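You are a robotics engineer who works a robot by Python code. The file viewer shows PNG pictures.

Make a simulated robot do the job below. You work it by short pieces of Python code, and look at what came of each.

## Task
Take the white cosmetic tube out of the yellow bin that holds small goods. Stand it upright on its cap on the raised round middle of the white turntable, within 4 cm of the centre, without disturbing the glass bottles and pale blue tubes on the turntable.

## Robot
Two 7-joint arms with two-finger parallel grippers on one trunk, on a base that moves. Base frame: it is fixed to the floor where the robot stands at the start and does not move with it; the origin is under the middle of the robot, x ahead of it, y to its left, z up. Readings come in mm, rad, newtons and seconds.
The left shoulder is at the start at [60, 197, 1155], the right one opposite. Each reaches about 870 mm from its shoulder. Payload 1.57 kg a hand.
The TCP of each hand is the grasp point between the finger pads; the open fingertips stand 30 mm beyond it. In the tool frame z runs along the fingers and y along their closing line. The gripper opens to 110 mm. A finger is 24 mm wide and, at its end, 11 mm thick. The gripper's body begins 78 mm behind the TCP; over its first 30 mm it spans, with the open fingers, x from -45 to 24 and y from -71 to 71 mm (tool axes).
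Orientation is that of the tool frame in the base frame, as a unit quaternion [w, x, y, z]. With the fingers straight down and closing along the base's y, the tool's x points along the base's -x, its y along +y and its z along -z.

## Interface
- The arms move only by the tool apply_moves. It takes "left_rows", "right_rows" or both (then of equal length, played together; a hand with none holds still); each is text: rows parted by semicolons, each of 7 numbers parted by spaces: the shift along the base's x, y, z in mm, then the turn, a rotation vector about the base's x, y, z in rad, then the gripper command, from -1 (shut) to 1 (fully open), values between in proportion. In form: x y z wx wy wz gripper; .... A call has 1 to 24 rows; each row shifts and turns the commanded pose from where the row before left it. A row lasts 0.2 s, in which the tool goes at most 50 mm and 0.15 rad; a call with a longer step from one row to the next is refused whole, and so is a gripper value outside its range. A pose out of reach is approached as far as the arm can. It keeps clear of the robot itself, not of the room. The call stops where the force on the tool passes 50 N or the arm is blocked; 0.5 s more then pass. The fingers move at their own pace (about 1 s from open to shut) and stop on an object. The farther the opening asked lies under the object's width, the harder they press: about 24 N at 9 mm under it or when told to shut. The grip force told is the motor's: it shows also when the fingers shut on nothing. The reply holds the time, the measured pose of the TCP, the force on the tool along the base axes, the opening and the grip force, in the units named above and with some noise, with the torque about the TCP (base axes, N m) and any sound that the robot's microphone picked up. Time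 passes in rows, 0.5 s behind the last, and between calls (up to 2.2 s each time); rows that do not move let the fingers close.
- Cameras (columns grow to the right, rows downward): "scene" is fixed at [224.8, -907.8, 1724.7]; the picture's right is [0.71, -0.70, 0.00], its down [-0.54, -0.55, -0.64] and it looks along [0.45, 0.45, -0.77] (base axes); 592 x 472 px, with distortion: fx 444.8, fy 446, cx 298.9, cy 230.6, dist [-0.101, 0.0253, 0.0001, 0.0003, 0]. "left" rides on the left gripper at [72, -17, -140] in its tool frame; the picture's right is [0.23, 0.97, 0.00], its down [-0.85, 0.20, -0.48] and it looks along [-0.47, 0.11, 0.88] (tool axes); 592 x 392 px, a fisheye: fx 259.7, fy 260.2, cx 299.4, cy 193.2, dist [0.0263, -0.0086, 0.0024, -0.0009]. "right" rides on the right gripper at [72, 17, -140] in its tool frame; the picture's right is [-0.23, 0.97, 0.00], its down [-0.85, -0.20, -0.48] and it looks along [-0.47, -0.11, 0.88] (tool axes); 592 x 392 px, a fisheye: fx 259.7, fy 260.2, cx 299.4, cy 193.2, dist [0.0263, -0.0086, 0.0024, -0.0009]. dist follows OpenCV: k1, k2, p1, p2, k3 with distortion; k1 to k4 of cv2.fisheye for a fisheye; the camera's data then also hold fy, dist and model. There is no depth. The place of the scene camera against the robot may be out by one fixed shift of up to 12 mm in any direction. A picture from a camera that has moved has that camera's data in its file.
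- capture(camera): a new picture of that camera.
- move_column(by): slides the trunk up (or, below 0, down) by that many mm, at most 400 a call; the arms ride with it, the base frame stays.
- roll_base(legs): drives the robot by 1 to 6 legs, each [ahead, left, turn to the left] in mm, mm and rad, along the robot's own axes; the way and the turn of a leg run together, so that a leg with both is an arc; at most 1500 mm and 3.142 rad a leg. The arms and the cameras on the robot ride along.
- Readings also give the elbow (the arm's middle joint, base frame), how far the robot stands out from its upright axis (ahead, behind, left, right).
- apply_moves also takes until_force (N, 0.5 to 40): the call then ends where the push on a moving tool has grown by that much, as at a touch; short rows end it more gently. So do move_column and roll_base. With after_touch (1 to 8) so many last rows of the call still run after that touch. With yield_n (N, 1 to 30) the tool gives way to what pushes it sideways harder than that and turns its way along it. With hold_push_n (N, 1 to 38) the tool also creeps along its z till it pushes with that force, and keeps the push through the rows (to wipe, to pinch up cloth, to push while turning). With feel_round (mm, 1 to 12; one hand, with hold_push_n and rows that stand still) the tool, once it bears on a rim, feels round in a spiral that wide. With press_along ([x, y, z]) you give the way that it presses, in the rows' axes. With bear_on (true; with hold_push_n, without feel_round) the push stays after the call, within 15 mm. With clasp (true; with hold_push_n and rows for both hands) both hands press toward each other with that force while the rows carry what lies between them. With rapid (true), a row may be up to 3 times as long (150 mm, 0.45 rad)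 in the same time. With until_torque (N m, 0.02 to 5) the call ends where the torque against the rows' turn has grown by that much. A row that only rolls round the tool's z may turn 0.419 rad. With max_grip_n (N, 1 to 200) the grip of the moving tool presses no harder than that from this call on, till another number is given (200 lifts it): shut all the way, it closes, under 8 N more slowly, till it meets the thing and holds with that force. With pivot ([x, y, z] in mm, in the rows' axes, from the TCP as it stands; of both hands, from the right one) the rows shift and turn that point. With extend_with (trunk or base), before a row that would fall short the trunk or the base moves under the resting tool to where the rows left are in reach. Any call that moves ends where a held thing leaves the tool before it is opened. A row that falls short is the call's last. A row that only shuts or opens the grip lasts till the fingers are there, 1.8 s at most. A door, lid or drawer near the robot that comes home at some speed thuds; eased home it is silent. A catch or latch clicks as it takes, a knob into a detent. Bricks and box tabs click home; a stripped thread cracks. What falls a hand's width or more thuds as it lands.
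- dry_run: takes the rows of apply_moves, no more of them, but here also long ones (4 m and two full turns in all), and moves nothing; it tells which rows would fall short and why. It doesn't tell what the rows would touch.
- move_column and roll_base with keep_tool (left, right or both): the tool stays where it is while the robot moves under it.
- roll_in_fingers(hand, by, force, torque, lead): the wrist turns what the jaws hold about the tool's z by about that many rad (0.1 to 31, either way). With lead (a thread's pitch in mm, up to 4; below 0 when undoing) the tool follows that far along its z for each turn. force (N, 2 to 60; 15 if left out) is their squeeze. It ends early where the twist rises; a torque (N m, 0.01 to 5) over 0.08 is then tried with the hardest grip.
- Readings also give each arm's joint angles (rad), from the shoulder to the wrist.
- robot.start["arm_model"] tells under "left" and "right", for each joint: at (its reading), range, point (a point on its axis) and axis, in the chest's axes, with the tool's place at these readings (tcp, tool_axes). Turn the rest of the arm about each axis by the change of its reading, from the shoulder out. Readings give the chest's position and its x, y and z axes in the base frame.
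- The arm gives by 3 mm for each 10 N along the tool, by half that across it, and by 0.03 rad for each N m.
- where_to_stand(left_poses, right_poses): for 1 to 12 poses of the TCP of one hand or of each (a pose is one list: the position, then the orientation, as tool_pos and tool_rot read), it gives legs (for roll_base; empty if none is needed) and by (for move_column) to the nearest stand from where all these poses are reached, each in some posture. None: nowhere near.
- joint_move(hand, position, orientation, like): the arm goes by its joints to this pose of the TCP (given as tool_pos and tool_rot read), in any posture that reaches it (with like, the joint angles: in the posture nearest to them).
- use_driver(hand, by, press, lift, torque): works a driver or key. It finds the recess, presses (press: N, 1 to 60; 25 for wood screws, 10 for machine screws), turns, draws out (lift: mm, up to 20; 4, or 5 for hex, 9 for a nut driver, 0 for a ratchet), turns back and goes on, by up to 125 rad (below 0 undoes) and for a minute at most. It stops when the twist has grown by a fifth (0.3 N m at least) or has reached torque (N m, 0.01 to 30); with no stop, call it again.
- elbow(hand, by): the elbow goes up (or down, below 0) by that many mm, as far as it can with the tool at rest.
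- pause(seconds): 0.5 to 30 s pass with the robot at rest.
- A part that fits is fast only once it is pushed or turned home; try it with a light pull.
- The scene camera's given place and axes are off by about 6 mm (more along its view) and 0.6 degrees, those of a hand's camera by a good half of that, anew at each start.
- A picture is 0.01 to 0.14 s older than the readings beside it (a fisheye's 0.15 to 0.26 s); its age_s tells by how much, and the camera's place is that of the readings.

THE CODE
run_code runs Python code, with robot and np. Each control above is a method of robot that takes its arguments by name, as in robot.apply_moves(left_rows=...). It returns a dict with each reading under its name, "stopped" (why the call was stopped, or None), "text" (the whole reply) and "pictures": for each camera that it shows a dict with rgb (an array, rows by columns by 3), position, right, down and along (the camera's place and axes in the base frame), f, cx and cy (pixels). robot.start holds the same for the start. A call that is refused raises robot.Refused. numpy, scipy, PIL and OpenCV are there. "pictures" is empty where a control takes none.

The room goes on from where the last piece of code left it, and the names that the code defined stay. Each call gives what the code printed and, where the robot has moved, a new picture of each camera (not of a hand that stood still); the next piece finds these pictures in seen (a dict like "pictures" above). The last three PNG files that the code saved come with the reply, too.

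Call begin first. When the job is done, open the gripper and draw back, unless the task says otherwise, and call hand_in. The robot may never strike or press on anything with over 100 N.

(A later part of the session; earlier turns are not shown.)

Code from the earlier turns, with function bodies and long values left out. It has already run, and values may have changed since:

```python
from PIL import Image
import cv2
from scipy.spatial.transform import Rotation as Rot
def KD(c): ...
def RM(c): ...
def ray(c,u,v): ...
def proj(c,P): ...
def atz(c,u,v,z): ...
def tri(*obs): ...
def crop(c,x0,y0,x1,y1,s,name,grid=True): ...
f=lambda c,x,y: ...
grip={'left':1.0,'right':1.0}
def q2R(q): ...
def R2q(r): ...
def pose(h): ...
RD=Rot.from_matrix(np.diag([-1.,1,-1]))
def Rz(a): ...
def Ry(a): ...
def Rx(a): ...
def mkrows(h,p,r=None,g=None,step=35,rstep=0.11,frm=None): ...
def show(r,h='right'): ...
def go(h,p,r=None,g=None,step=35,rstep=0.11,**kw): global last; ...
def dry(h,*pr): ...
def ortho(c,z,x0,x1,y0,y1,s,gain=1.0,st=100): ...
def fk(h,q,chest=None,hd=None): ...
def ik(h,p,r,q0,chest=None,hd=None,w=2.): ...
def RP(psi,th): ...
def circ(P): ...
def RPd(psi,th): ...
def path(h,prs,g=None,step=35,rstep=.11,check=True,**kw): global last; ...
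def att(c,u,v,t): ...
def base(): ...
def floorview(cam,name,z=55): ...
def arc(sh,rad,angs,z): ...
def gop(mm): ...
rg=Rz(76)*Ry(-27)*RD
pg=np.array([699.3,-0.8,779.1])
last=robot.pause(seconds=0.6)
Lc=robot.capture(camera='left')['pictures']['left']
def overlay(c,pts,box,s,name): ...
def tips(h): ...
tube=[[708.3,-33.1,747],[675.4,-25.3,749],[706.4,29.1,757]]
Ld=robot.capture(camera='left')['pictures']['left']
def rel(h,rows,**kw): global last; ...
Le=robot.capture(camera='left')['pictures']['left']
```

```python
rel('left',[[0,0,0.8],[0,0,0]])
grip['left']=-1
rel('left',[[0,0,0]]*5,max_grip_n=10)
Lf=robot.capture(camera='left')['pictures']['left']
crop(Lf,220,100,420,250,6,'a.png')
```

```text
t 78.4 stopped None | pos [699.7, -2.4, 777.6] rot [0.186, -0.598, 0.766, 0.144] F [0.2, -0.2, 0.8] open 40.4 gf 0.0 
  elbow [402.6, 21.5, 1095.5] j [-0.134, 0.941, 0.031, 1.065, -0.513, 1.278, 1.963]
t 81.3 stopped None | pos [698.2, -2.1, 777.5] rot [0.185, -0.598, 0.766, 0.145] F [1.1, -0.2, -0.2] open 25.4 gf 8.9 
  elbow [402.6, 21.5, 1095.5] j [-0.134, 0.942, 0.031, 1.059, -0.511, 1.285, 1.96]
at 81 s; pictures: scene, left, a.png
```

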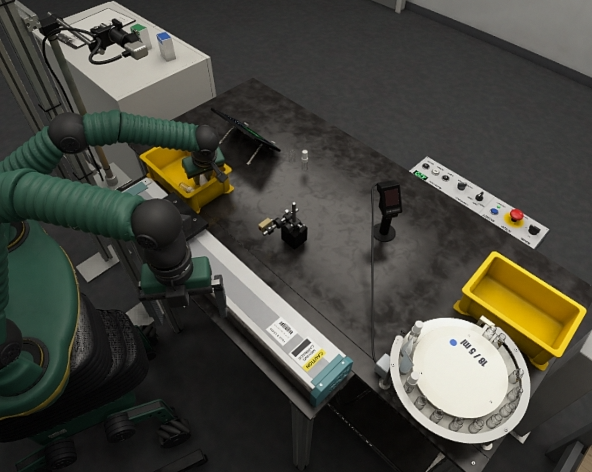

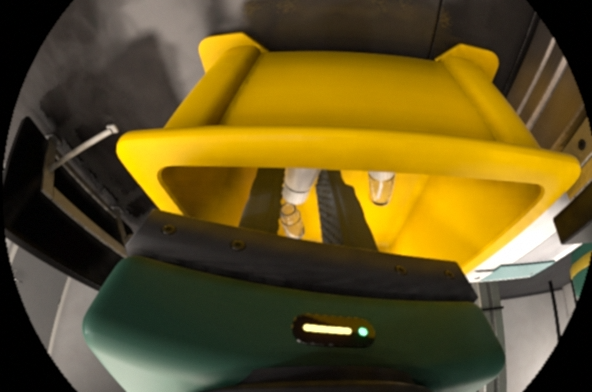

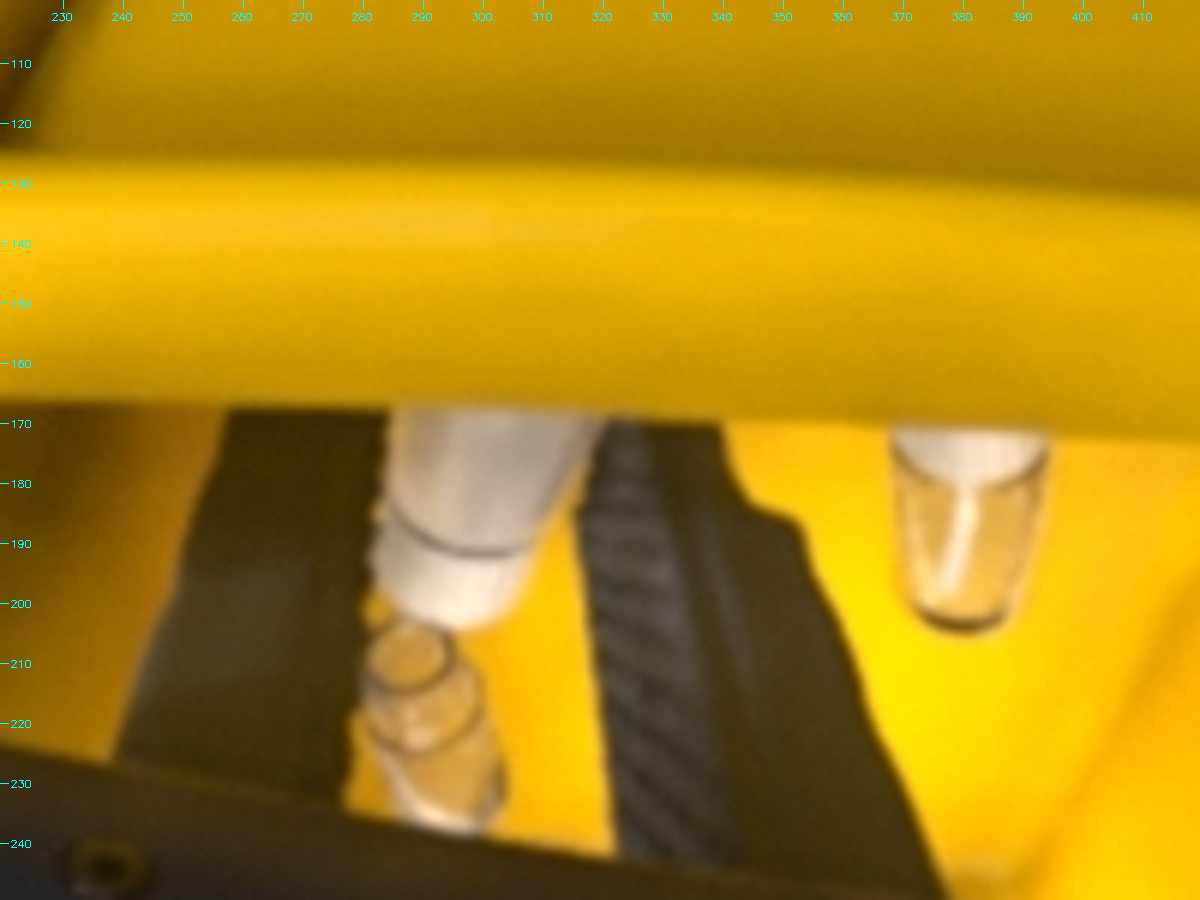

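```python
pG,rG=pose('left')
rel('left',[[0,0,3],[0,0,5],[0,0,8],[0,0,10],[0,0,12],[0,0,12]])
Lg=robot.capture(camera='left')['pictures']['left']
p,r=pose('left')
tubeT=rG.inv().apply(np.array(tube)-pG);print(tubeT)
overlay(Lg,[(p+r.apply(tubeT),(0,0,255))],(220,80,420,250),6,'a.png')
```

```text
t 82.8 stopped None | pos [698.9, -2.8, 826.1] rot [0.186, -0.597, 0.767, 0.145] F [-0.2, -0.1, 0.4] open 25.4 gf 9.2 
  elbow [394.0, 27.2, 1107.0] j [-0.136, 0.883, 0.028, 1.007, -0.494, 1.382, 1.904]
[[ 38.50458759 -17.34135373  14.48910575]
 [ 37.96812837  16.46989766  12.54964936]
 [-19.32268545  -0.40906233  32.97569552]]
at 83 s; pictures: scene, left, a.png
```

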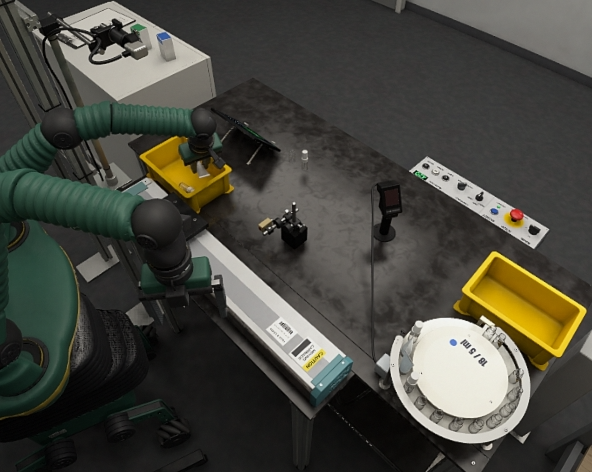

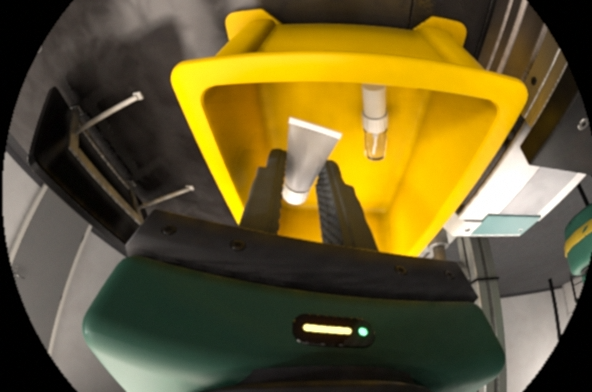

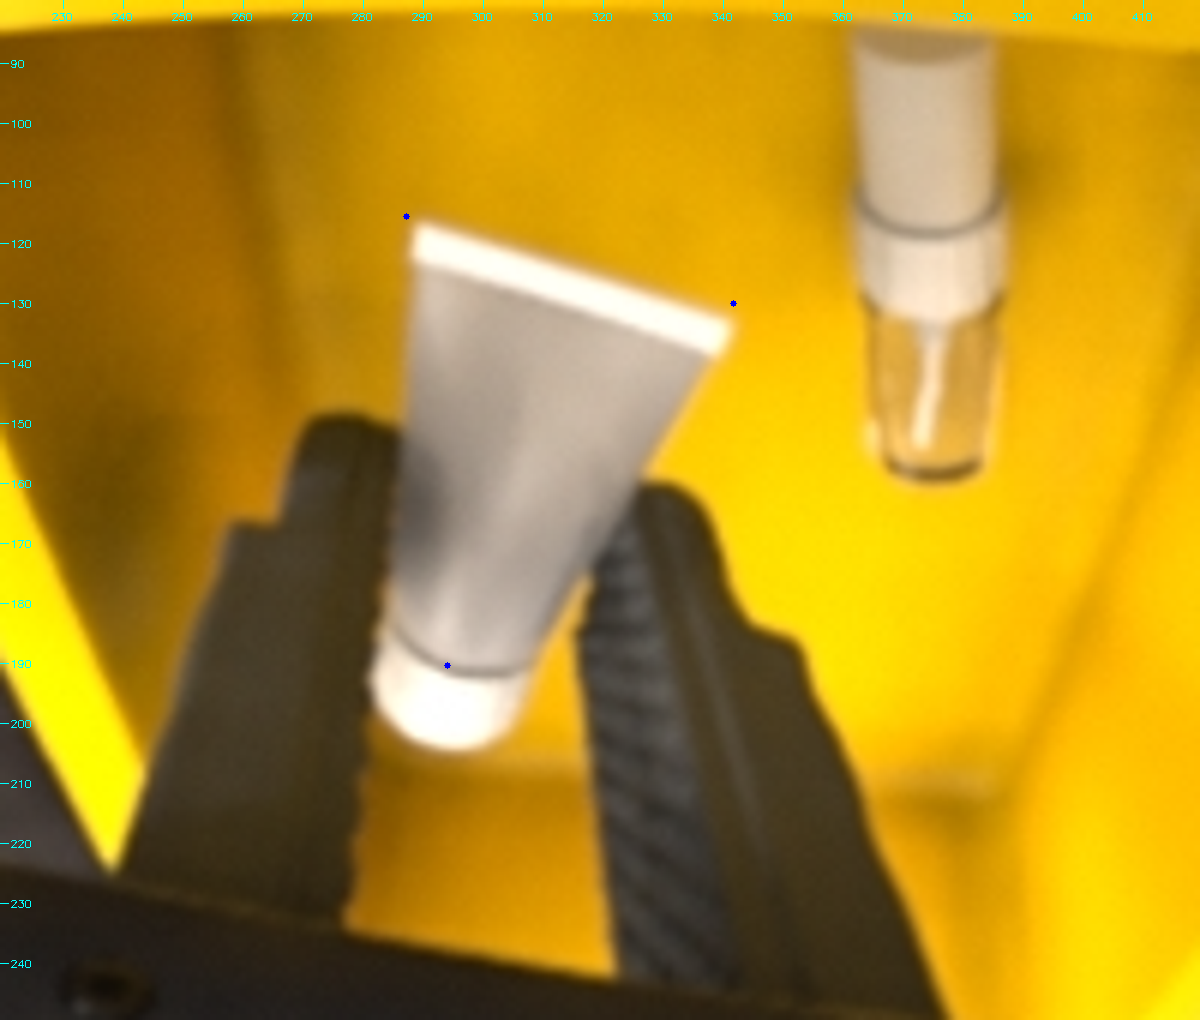

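```python
ok=path('left',[([699,-3,880],rg),([670,-40,895],Rz(45)*Ry(-30)*RD),([620,-55,905],Rz(10)*Ry(-30)*RD),([520,-50,905],Rz(-15)*Ry(-30)*RD)],step=25,rstep=.09)
if ok: ok=path('left',[([400,-10,910],Rz(-25)*RD)],step=25,rstep=.09)
Lh=robot.capture(camera='left')['pictures']['left']
p,r=pose('left')
overlay(Lh,[(p+r.apply(tubeT),(0,0,255))],(220,80,420,250),4,'a.png')
```

```text
t 87.6 stopped None | pos [518.9, -49.8, 905.0] rot [0.255, 0.124, 0.958, -0.033] F [0.7, 0.3, 0.5] open 25.4 gf 9.3 
  elbow [156.4, 127.0, 1252.8] j [-0.014, -0.096, 0.244, 2.222, -0.253, 0.525, 0.49]
t 89.5 stopped None | pos [401.4, -10.3, 911.5] rot [-0.003, 0.217, 0.976, -0.001] F [0.0, -1.0, -1.0] open 25.4 gf 8.9 
  elbow [143.1, 135.7, 1251.3] j [-0.072, -0.159, 0.155, 2.154, 0.031, 1.148, 0.07]
at 89 s; pictures: scene, left, a.png
```

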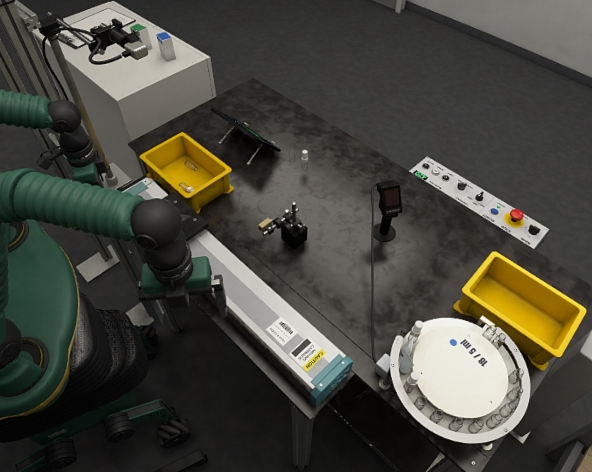

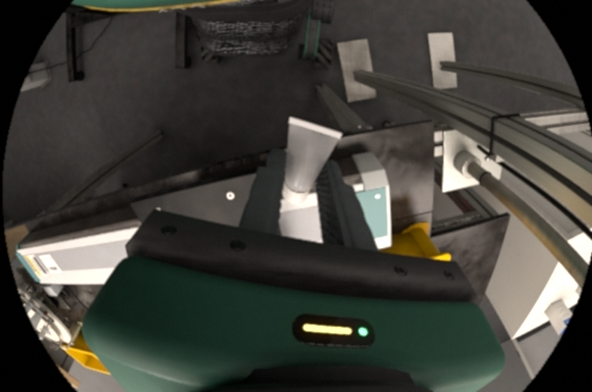

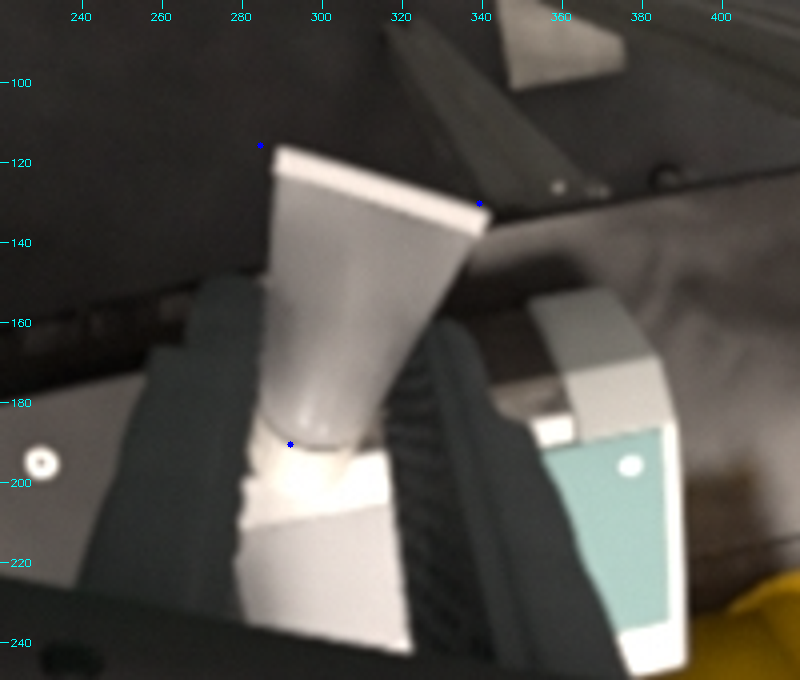

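```python
def drive_to(x,y,hd,**kw):
    global last
    bx,by,h=last['robot x, y, heading']
    d=Rot.from_rotvec([0,0,-h]).apply([x-bx,y-by,0]);dh=(np.radians(hd)-h+np.pi)%(2*np.pi)-np.pi
    legs=[]
    n=int(np.ceil(np.linalg.norm(d)/1400))
    if np.linalg.norm(d)>4: legs+=[[float(d[0]/n),float(d[1]/n),0]]*n
    if abs(dh)>0.008: legs.append([0,0,float(dh)])
    if legs: last=robot.roll_base(legs=legs,**kw)
    print('base',last['robot x, y, heading'],last['stopped'],'open',last['left_opening'],'out',last['stands out']);return not last['stopped']
ok=drive_to(-60,0,0)
if ok: ok=drive_to(-60,130,0)
if ok:
    c=np.array(last['chest position'])
    path('right',[(c+[380,-260,30],Rz(-60)*RD),(c+[320,-150,0],RD)])
print(last['left_tool_pos'],last['stands out'])
```

```text
base [-60.4, 3.2, 0.0] None open 25.4 out [508.0, 320.0, 283.0, 375.0]
base [-62.1, 129.7, 0.0] None open 25.4 out [508.0, 322.0, 306.0, 376.0]
t 99.0 stopped None | pos [262.6, -17.9, 936.1] rot [0.0, 0.0, 1.0, 0.001] F [-1.5, -0.1, 1.1] open 109.8 gf 0.2 
  elbow [-35.6, -77.5, 1247.7] j [-0.23, -0.237, -0.042, 2.138, -0.009, 1.237, 0.194]
[275.0, 259.8, 911.2] [382.0, 322.0, 306.0, 307.0]
at 99 s; pictures: scene, right, left
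```

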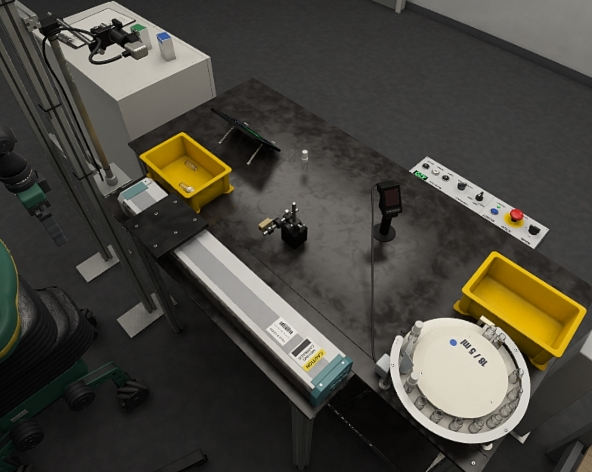

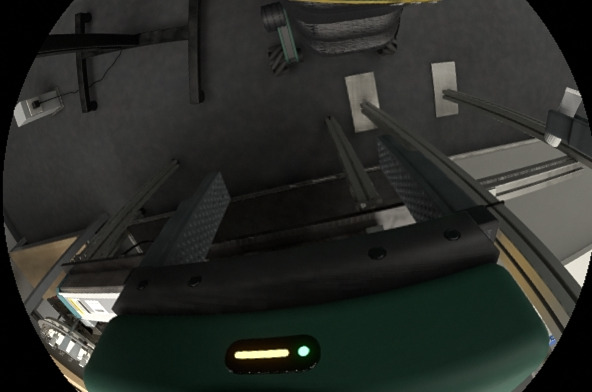

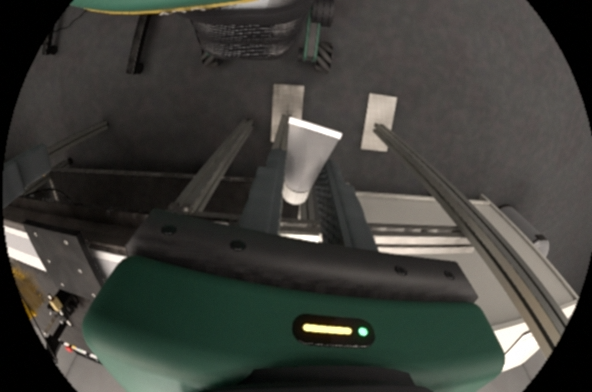

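```python
ok=drive_to(-55,600,0)
if ok: ok=drive_to(-55,1100,0)
La=robot.capture(camera='left')['pictures']['left']
Ra=robot.capture(camera='right')['pictures']['right']
Image.fromarray(ortho(La,0,-700,1700,200,3400,3,1.5,st=200)).save('a.png')
```

```text
base [-54.1, 600.0, -0.006] None open 25.4 out [383.0, 323.0, 303.0, 305.0]
base [-57.8, 1108.1, 0.004] None open 25.4 out [383.0, 324.0, 289.0, 291.0]
at 106 s; pictures: scene, right, left, a.png
```

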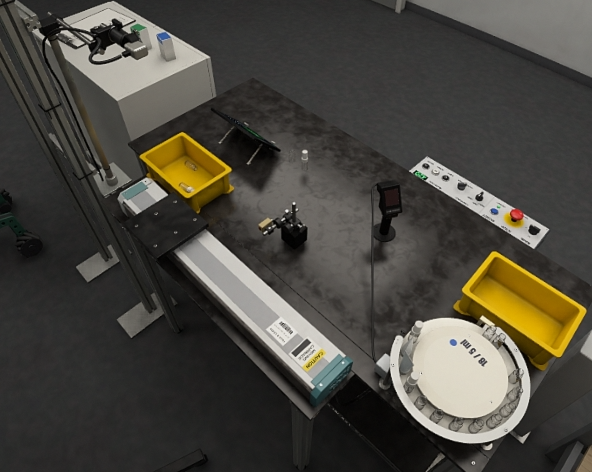

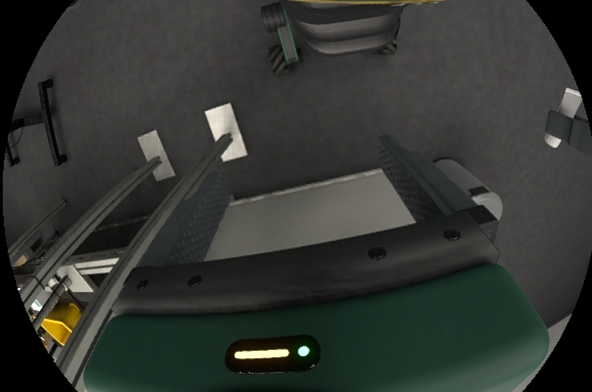

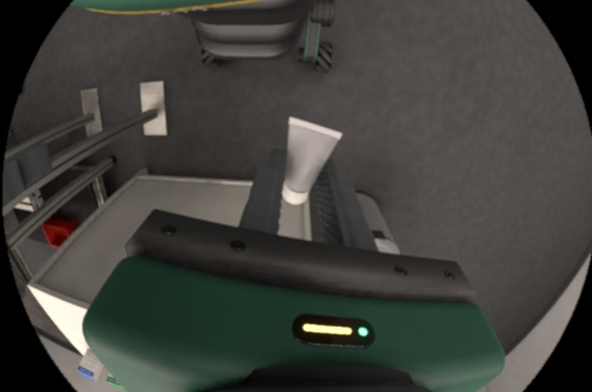

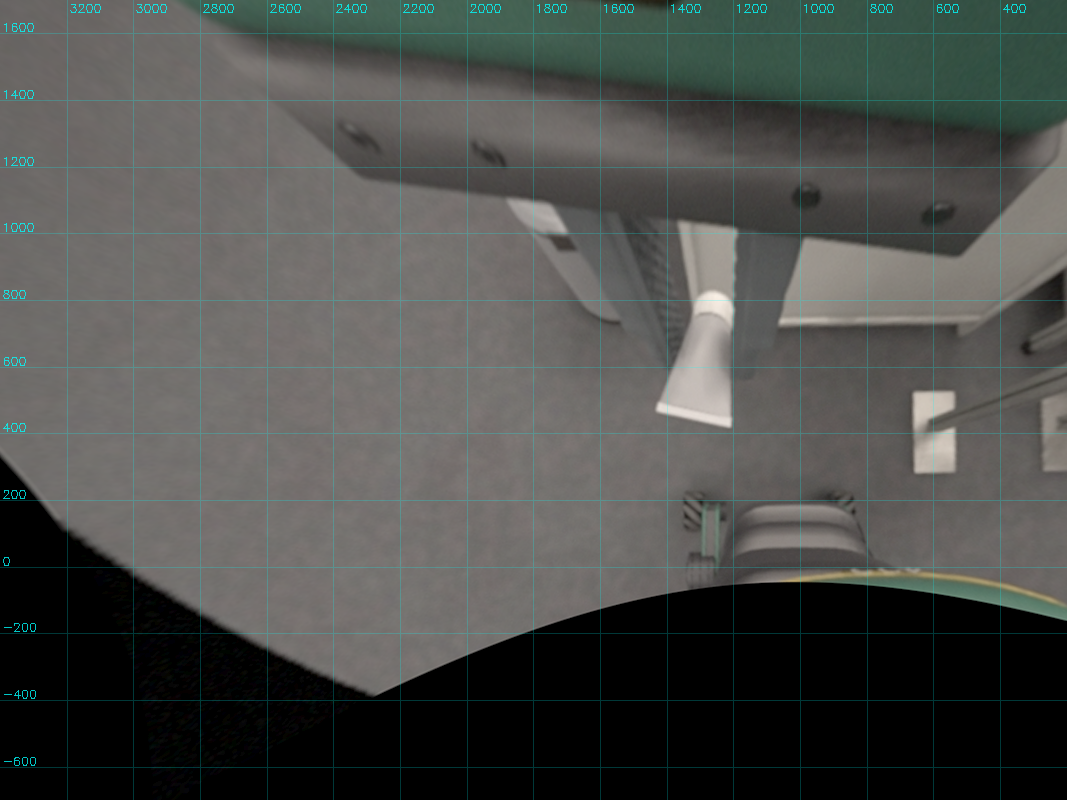

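```python
ok=drive_to(-55,2200,0)
c=np.array(last['chest position'])
path('right',[(c+[480,-170,20],Ry(-35)*RD)])
Ra=robot.capture(camera='right')['pictures']['right']
Image.fromarray(ortho(Ra,0,0,3600,0,4000,4,1.5,st=200)).save('a.png')
```

```text
base [-44.5, 2180.1, -0.012] None open 25.4 out [383.0, 325.0, 305.0, 307.0]
t 113.3 stopped None | pos [436.2, 2009.7, 957.4] rot [0.299, -0.002, 0.954, 0.0] F [-0.5, 0.4, -0.2] open 109.8 gf 0.1 
  elbow [2.2, 1978.5, 1252.3] j [-0.176, -0.154, -0.065, 2.138, -0.122, 0.552, 0.18]
at 113 s; pictures: scene, right, left, a.png
```

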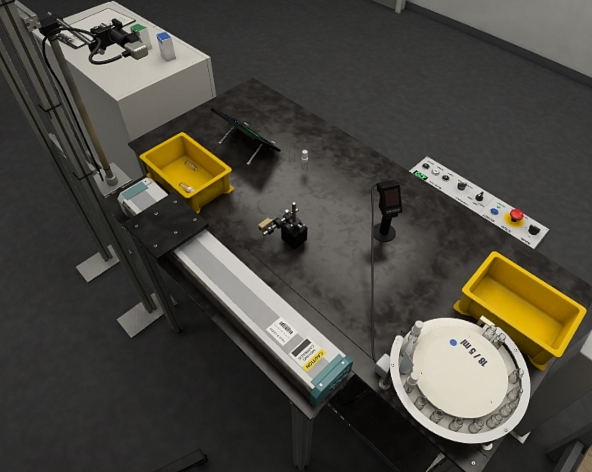

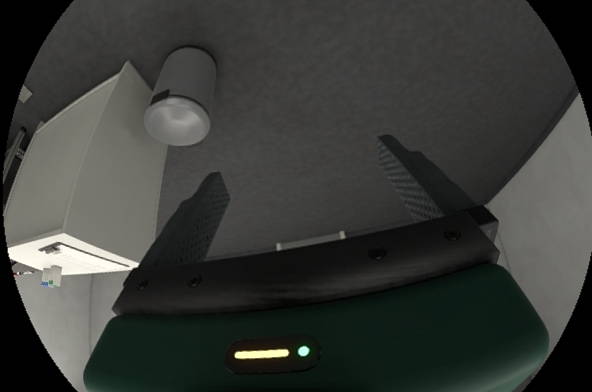

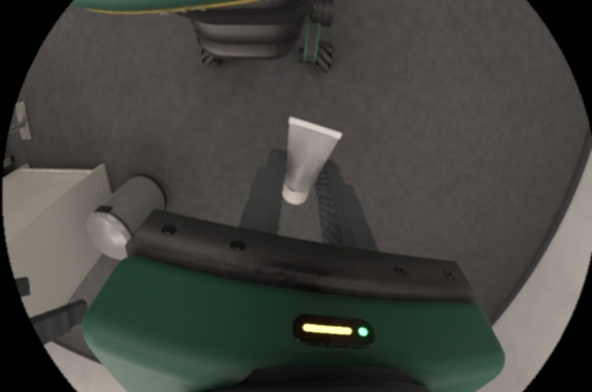

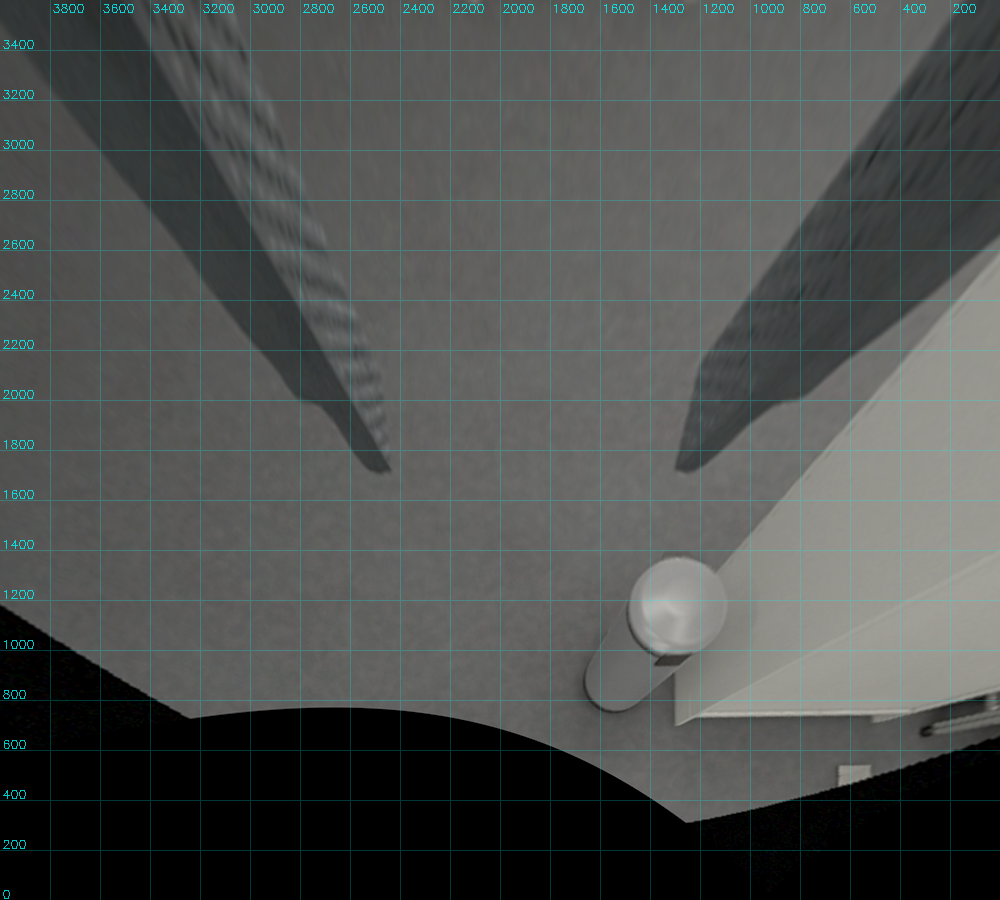

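```python
ok=drive_to(2100,2180,-90)
Ra=robot.capture(camera='right')['pictures']['right']
Image.fromarray(ortho(Ra,0,600,3400,-2000,2200,4,1.5,st=200)).save('a.png')
```

```text
base [2089.1, 2217.4, -1.59] None open 25.4 out [512.0, 328.0, 305.0, 301.0]
at 128 s; pictures: scene, right, left, a.png
```

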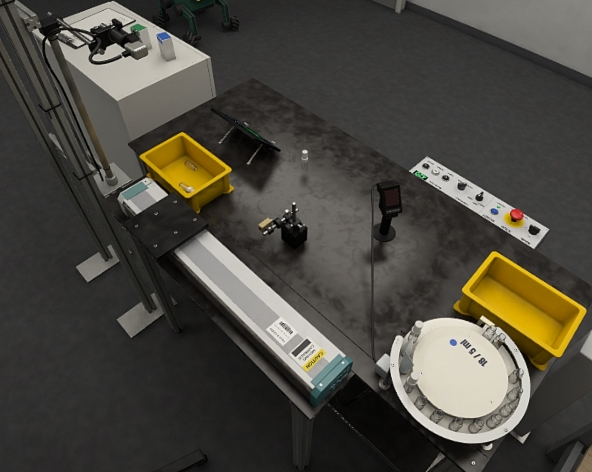

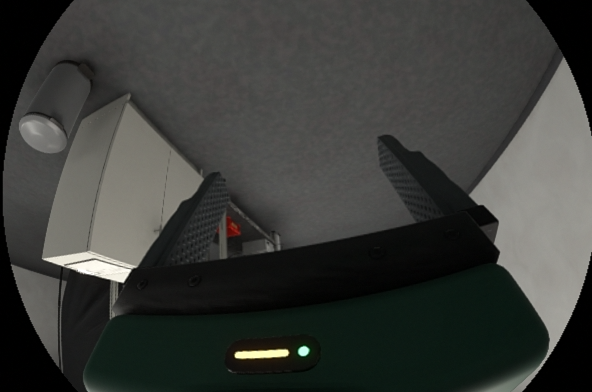

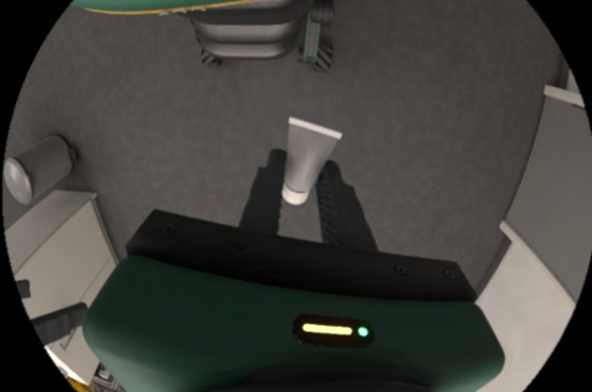

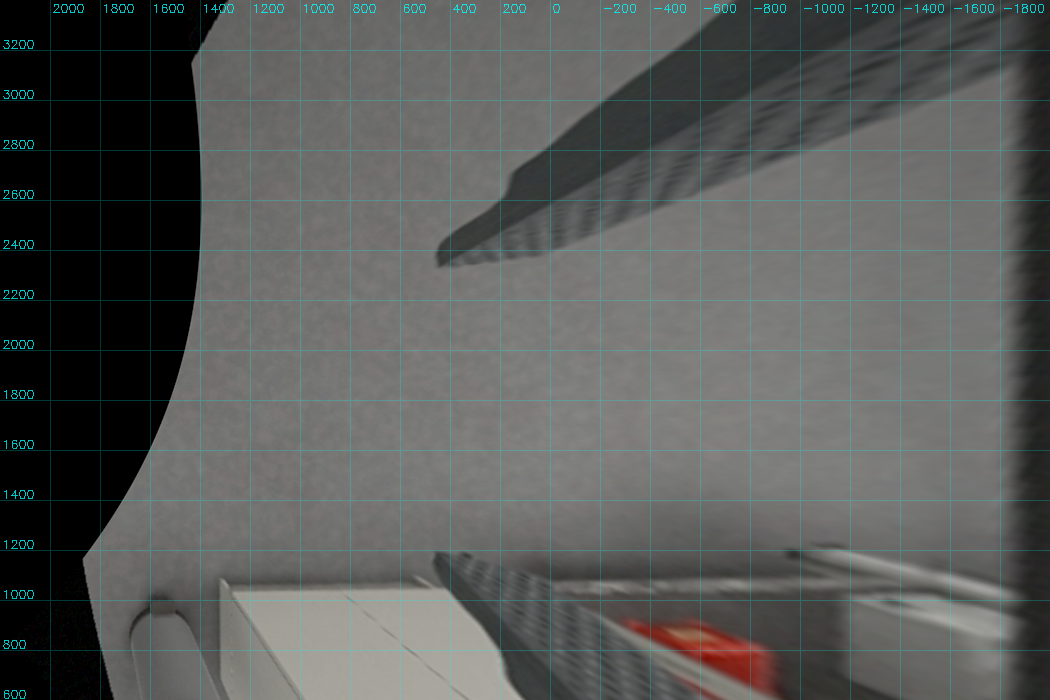

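```python
ok=drive_to(2100,600,-90)
if ok: ok=drive_to(2100,-600,180)
last=robot.move_column(by=120);print(last['chest position'],last['stopped'])
Ra=robot.capture(camera='right')['pictures']['right']
crop(Ra,0,0,592,320,3,'a.png')
```

```text
base [2082.4, 603.6, -1.586] None open 25.4 out [513.0, 333.0, 307.0, 299.0]
base [2103.7, -608.7, 3.126] None open 25.4 out [512.0, 327.0, 293.0, 301.0]
[2100.3, -607.2, 1056.9] None
at 148 s; pictures: scene, right, left, a.png
```

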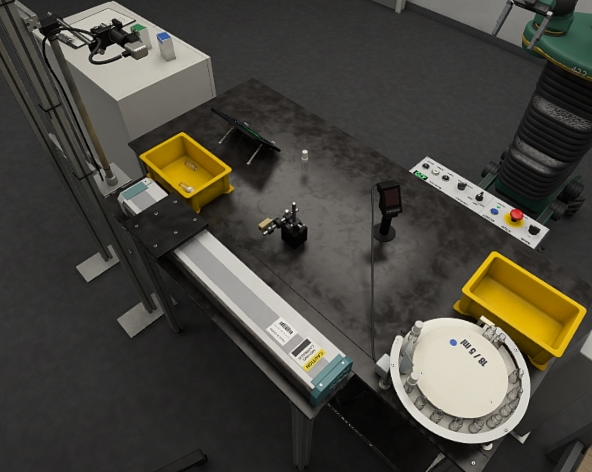

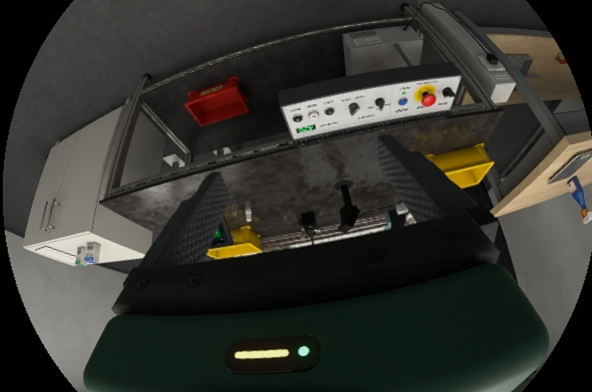

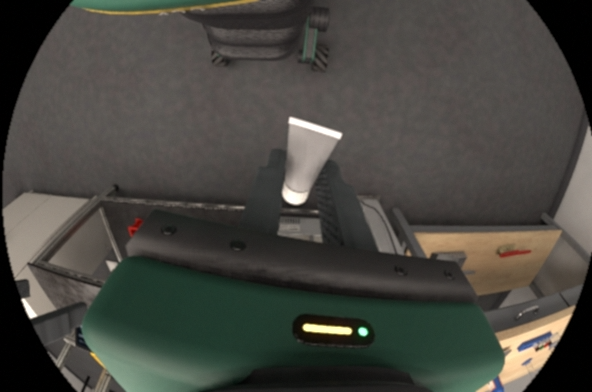

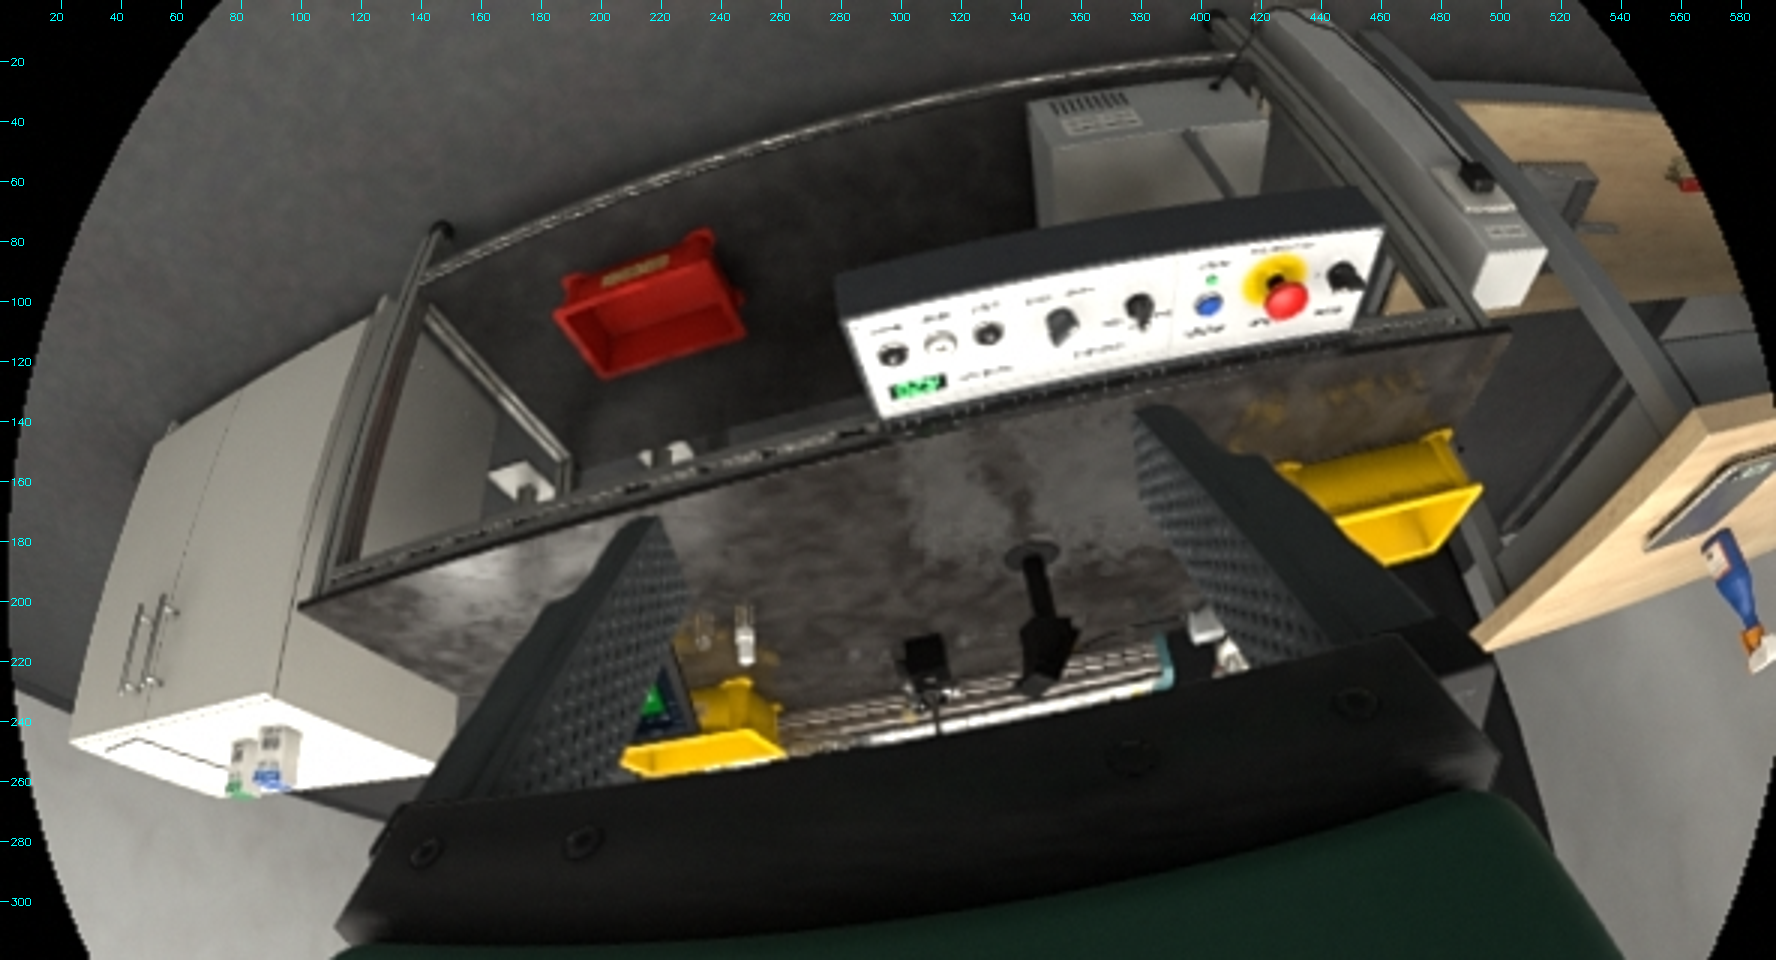

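```python
S9=seen['scene']
for a,b in zip([(1281,468),(1648,688),(1605,745),(1228,516),(1549,640)],[(844,320),(1385,228),(1352,330),(884,418),(1287,300)]): print(tri(f(S9,*a),f(Ra,*b)))
print('table corner',tri(f(S9,760,235),f(Ra,300,605)),'sensor base',tri(f(S9,1152,700),f(Ra,1032,553)))
print('wood corner',atz(*f(Ra,1490,650),900))
rP=RP(225,18.3); capT=np.array([-26,0,35.2]); pP=np.array([706,-889,849])-rP.apply(capT);print(pP)
rng=np.random.default_rng(0)
for cx,cy,hd in ((1620,-620,90),(1640,-560,135),(1660,-450,170)):
    sols=[]
    for k in range(25):
        q0=np.array([rng.uniform(-1,2),rng.uniform(0,1.5),rng.uniform(-1,1),1.2,rng.uniform(-2.8,2.8),rng.uniform(-1,1),rng.uniform(-2.9,2.9)])
        s,e=ik('left',pP,rP,q0,[cx,cy,1080],hd)
        el=fk('left',s,[cx,cy,1080],hd)[0][3]
        if e<1 and el[2]>1130: sols.append((s.round(2),el.round()))
    print(cx,cy,hd)
    for s in sols[:8]: print('  ',*s)
print(last['left_joint angles'])
```

```text
(array([1352.1, -388.6,  719.3]), [1.7, 1.7])
(array([1352.8, -841.8,  716.2]), [1.1, 1.1])
(array([1238.5, -840.7,  726.5]), [5.2, 5.2])
(array([1235.4, -395.7,  726. ]), [0.2, 0.2])
(array([1308.9, -741.8,  742.9]), [0.1, 0.1])
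table corner (array([1206.1,  350.9,  744.5]), [11.0, 11.0]) sensor base (array([ 958.8, -508.9,  741.8]), [2.7, 2.7])
wood corner [  576.50362384 -1285.84254943   900.        ]
[ 723.85866974 -871.14133026  884.73759687]
1620 -620 90
   [ 1.79  1.25 -0.1   1.08 -2.15  0.57 -0.63] [1125. -630. 1146.]
   [ 1.72  1.26 -0.23  1.08 -2.09  0.52 -0.56] [1121. -614. 1143.]
   [ 1.67  1.27 -0.33  1.08  1.09 -0.48  2.63] [1119. -603. 1140.]
   [ 1.6   1.3  -0.48  1.08  1.14 -0.41  2.71] [1116. -585. 1133.]
   [ 1.74  1.25 -0.18  1.08  1.03 -0.54  2.56] [1123. -620. 1145.]
   [ 1.65  1.28 -0.36  1.08  1.09 -0.46  2.65] [1118. -599. 1139.]
1640 -560 135
1660 -450 170
[-0.061, -0.159, 0.162, 2.15, 0.031, 1.15, 0.068]
at 148 s; pictures: none, as the robot has not moved
```

```python
ok=drive_to(2100,-620,90)
if ok:
    last=robot.move_column(by=30)
    ok=drive_to(1750,-620,90)
if ok: ok=drive_to(1640,-620,90)
print(last['chest position'],last['left_tool_pos'],last['left_elbow'])
```

```text
base [2095.9, -623.3, 1.563] None open 25.4 out [512.0, 329.0, 299.0, 299.0]
base [1744.5, -617.8, 1.563] None open 25.4 out [512.0, 331.0, 304.0, 304.0]
base [1636.6, -613.9, 1.562] None open 25.4 out [512.0, 328.0, 305.0, 305.0]
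[1622.0, -617.7, 1082.7] [1496.2, -282.0, 1059.1] [1448.8, -575.5, 1397.9]
at 158 s; pictures: scene, right, left
```

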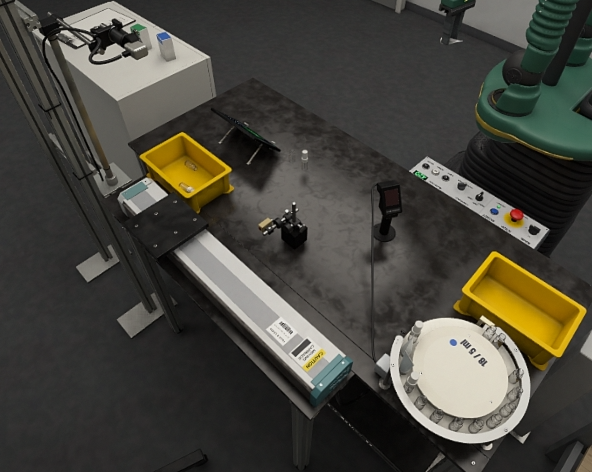

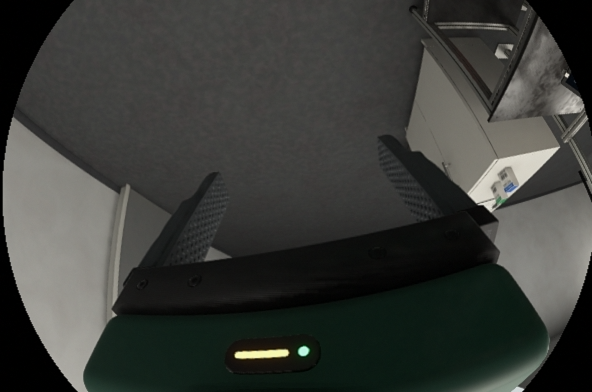

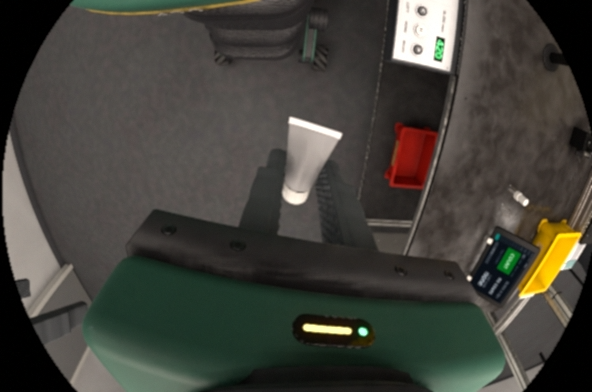

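```python
last=robot.pause(seconds=1.5);print(last['chest position'],last['robot x, y, heading'])
sh=fk('left',last['left_joint angles'])[0][1];print(sh)
def A(a,rad,z): return [sh[0]+rad*np.cos(np.radians(a)),sh[1]+rad*np.sin(np.radians(a)),z]
prs=[(A(a,300,1060),Rz(y)*RD) for a,y in ((100,78),(125,70),(150,62),(175,54),(195,45))]
prs2=[(A(201,420,1030),Rz(45)*Ry(25)*RD),(A(204,540,1010),Rz(45)*Ry(50)*RD),(A(206,640,1000),rP)]
q=np.array(last['left_joint angles'])
for p,r in prs+prs2:
    q,e=ik('left',np.array(p),r,q);print(np.round(p),q.round(2),round(e,1),fk('left',q)[0][3].round())
ok=path('left',prs,step=30,rstep=.1)
```

```text
[1628.9, -616.2, 1082.3] [1633.8, -618.5, 1.567]
[1432.10549031 -556.67459771 1082.11952929]
[1380. -261. 1060.] [ 0.12 -0.11 -0.05  2.09 -0.01  1.16 -0.37] 0.0 [1428. -555. 1395.]
[1260. -311. 1060.] [ 0.28 -0.12 -0.31  2.09 -0.04  1.16 -0.91] 0.0 [1421. -562. 1394.]
[1172. -407. 1060.] [ 0.43 -0.13 -0.57  2.09 -0.08  1.16 -1.45] 0.0 [1418. -576. 1394.]
[1133. -531. 1060.] [ 0.54 -0.18 -0.85  2.09 -0.15  1.17 -1.95] 0.0 [1424. -598. 1392.]
[1142. -634. 1060.] [ 0.58 -0.29 -1.08  2.09 -0.27  1.19 -2.33] 0.0 [1443. -634. 1385.]
[1040. -707. 1030.] [ 0.76  0.09 -1.1   2.1  -0.22  0.62 -2.46] 0.0 [1377. -546. 1390.]
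[ 939. -776. 1010.] [ 0.95  0.54 -1.04  2.05 -0.14  0.02 -2.38] 0.0 [1271. -480. 1339.]
[ 857. -837. 1000.] [ 1.06  1.04 -1.11  1.86  0.17 -0.35 -2.31] 0.0 [1175. -447. 1223.]
t 164.9 stopped None | pos [1150.0, -634.6, 1059.1] rot [-0.003, -0.386, 0.922, 0.001] F [-0.3, 0.4, 0.7] open 25.4 gf 9.2 
  elbow [1450.2, -614.2, 1392.4] j [0.745, -0.213, -0.977, 2.1, -0.188, 1.164, -2.41]
at 165 s; pictures: scene, right, left
```

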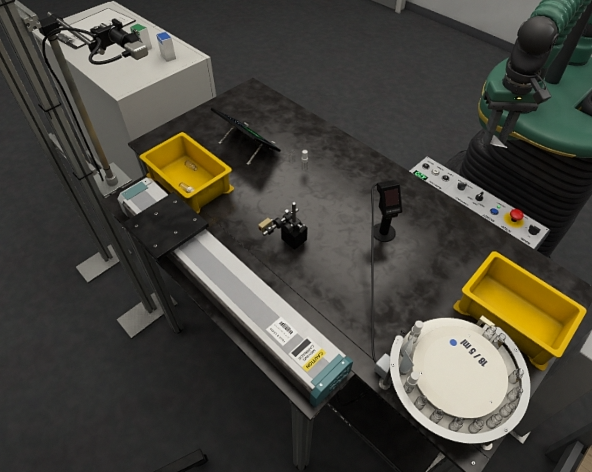

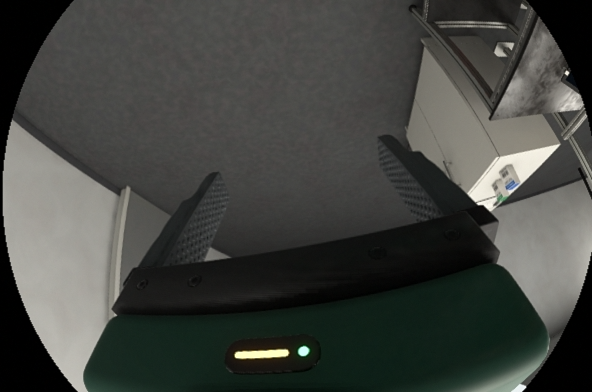

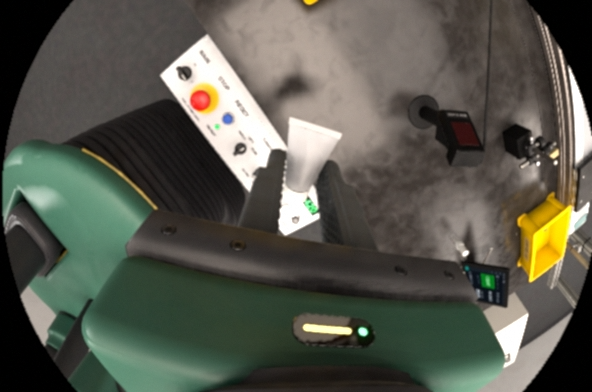

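```python
prs2=[([1050,-740,1040],Rz(65)*Ry(25)*RD),([960,-810,1020],Rz(70)*Ry(50)*RD),([880,-850,1000],Rz(65)*Ry(71.7)*RD),([800,-820,980],rP)]
dry('left',*prs2,(pP+[0,0,60],rP),(pP,rP))
q=np.array(last['left_joint angles'])
frm=pose('left')
for p,r in prs2+[(pP+[0,0,60],rP),(pP,rP)]:
    for s in np.linspace(.2,1,5):
        q,e=ik('left',frm[0]+s*(np.array(p)-frm[0]),Rot.from_rotvec(s*(r*frm[1].inv()).as_rotvec())*frm[1],q)
    frm=(np.array(p),r);print(np.round(p),q.round(2),round(e,1),fk('left',q)[0][3].round())
```

```text
every row is in reach
[1050 -740 1040] [ 0.88  0.23 -1.06  1.99 -0.17  0.74 -2.22] 0.0 [1352. -526. 1384.]
[ 960 -810 1020] [ 0.94  0.75 -1.12  1.84 -0.17  0.41 -1.94] 0.0 [1241. -451. 1303.]
[ 880 -850 1000] [ 0.96  1.3  -1.29  1.67 -0.09  0.15 -1.68] 0.0 [1173. -413. 1159.]
[ 800 -820  980] [ 1.05  1.32 -1.22  1.58 -0.15 -0.17 -1.74] 0.0 [1160. -435. 1151.]
[ 724. -871.  945.] [ 1.38  1.46 -1.13  1.02 -0.16  0.04 -1.74] 0.0 [1129. -531. 1105.]
[ 724. -871.  885.] [ 1.39  1.64 -1.23  0.93 -0.07  0.05 -1.63] 0.0 [1130. -536. 1052.]
at 165 s; pictures: scene
```

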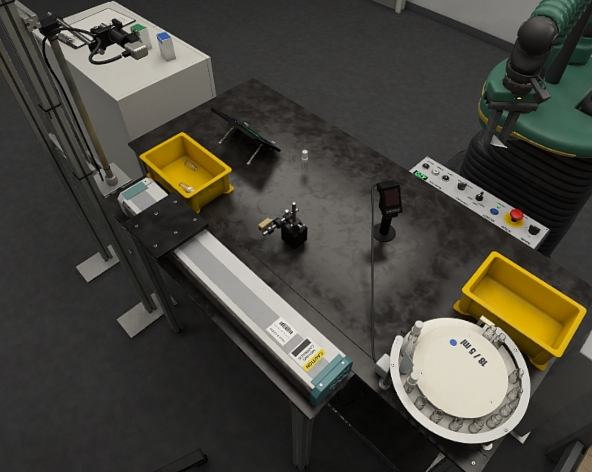

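```python
ok=path('left',prs2,step=25,rstep=.08)
last=robot.pause(seconds=2);show(last,'left');print(last['chest position'])
La=robot.capture(camera='left')['pictures']['left']
p,r=pose('left')
ring=[[706+100*np.cos(a),-889+100*np.sin(a),849] for a in np.arange(0,6.28,.2)]+[[706,-889,849],[745.2,-845.9,850]]
overlay(La,[(p+r.apply(tubeT),(0,0,255)),(ring,(255,0,0))],(130,40,480,280),4,'a.png')
```

```text
t 170.5 stopped None | pos [799.3, -820.9, 980.2] rot [-0.54, -0.309, 0.751, -0.222] F [-0.2, -0.2, 0.1] open 25.4 gf 9.3 
  elbow [1162.3, -435.5, 1155.5] j [1.059, 1.304, -1.216, 1.581, -0.195, -0.18, -1.716]
t 172.5 stopped None | pos [799.4, -821.0, 980.3] rot [-0.54, -0.309, 0.751, -0.222] F [0.1, 0.7, -1.1] open 25.4 gf 8.7 
  elbow [1162.3, -435.5, 1155.5] j [1.059, 1.304, -1.216, 1.581, -0.195, -0.178, -1.716]
[1634.6, -616.9, 1084.2]
at 173 s; pictures: scene, left, a.png
```

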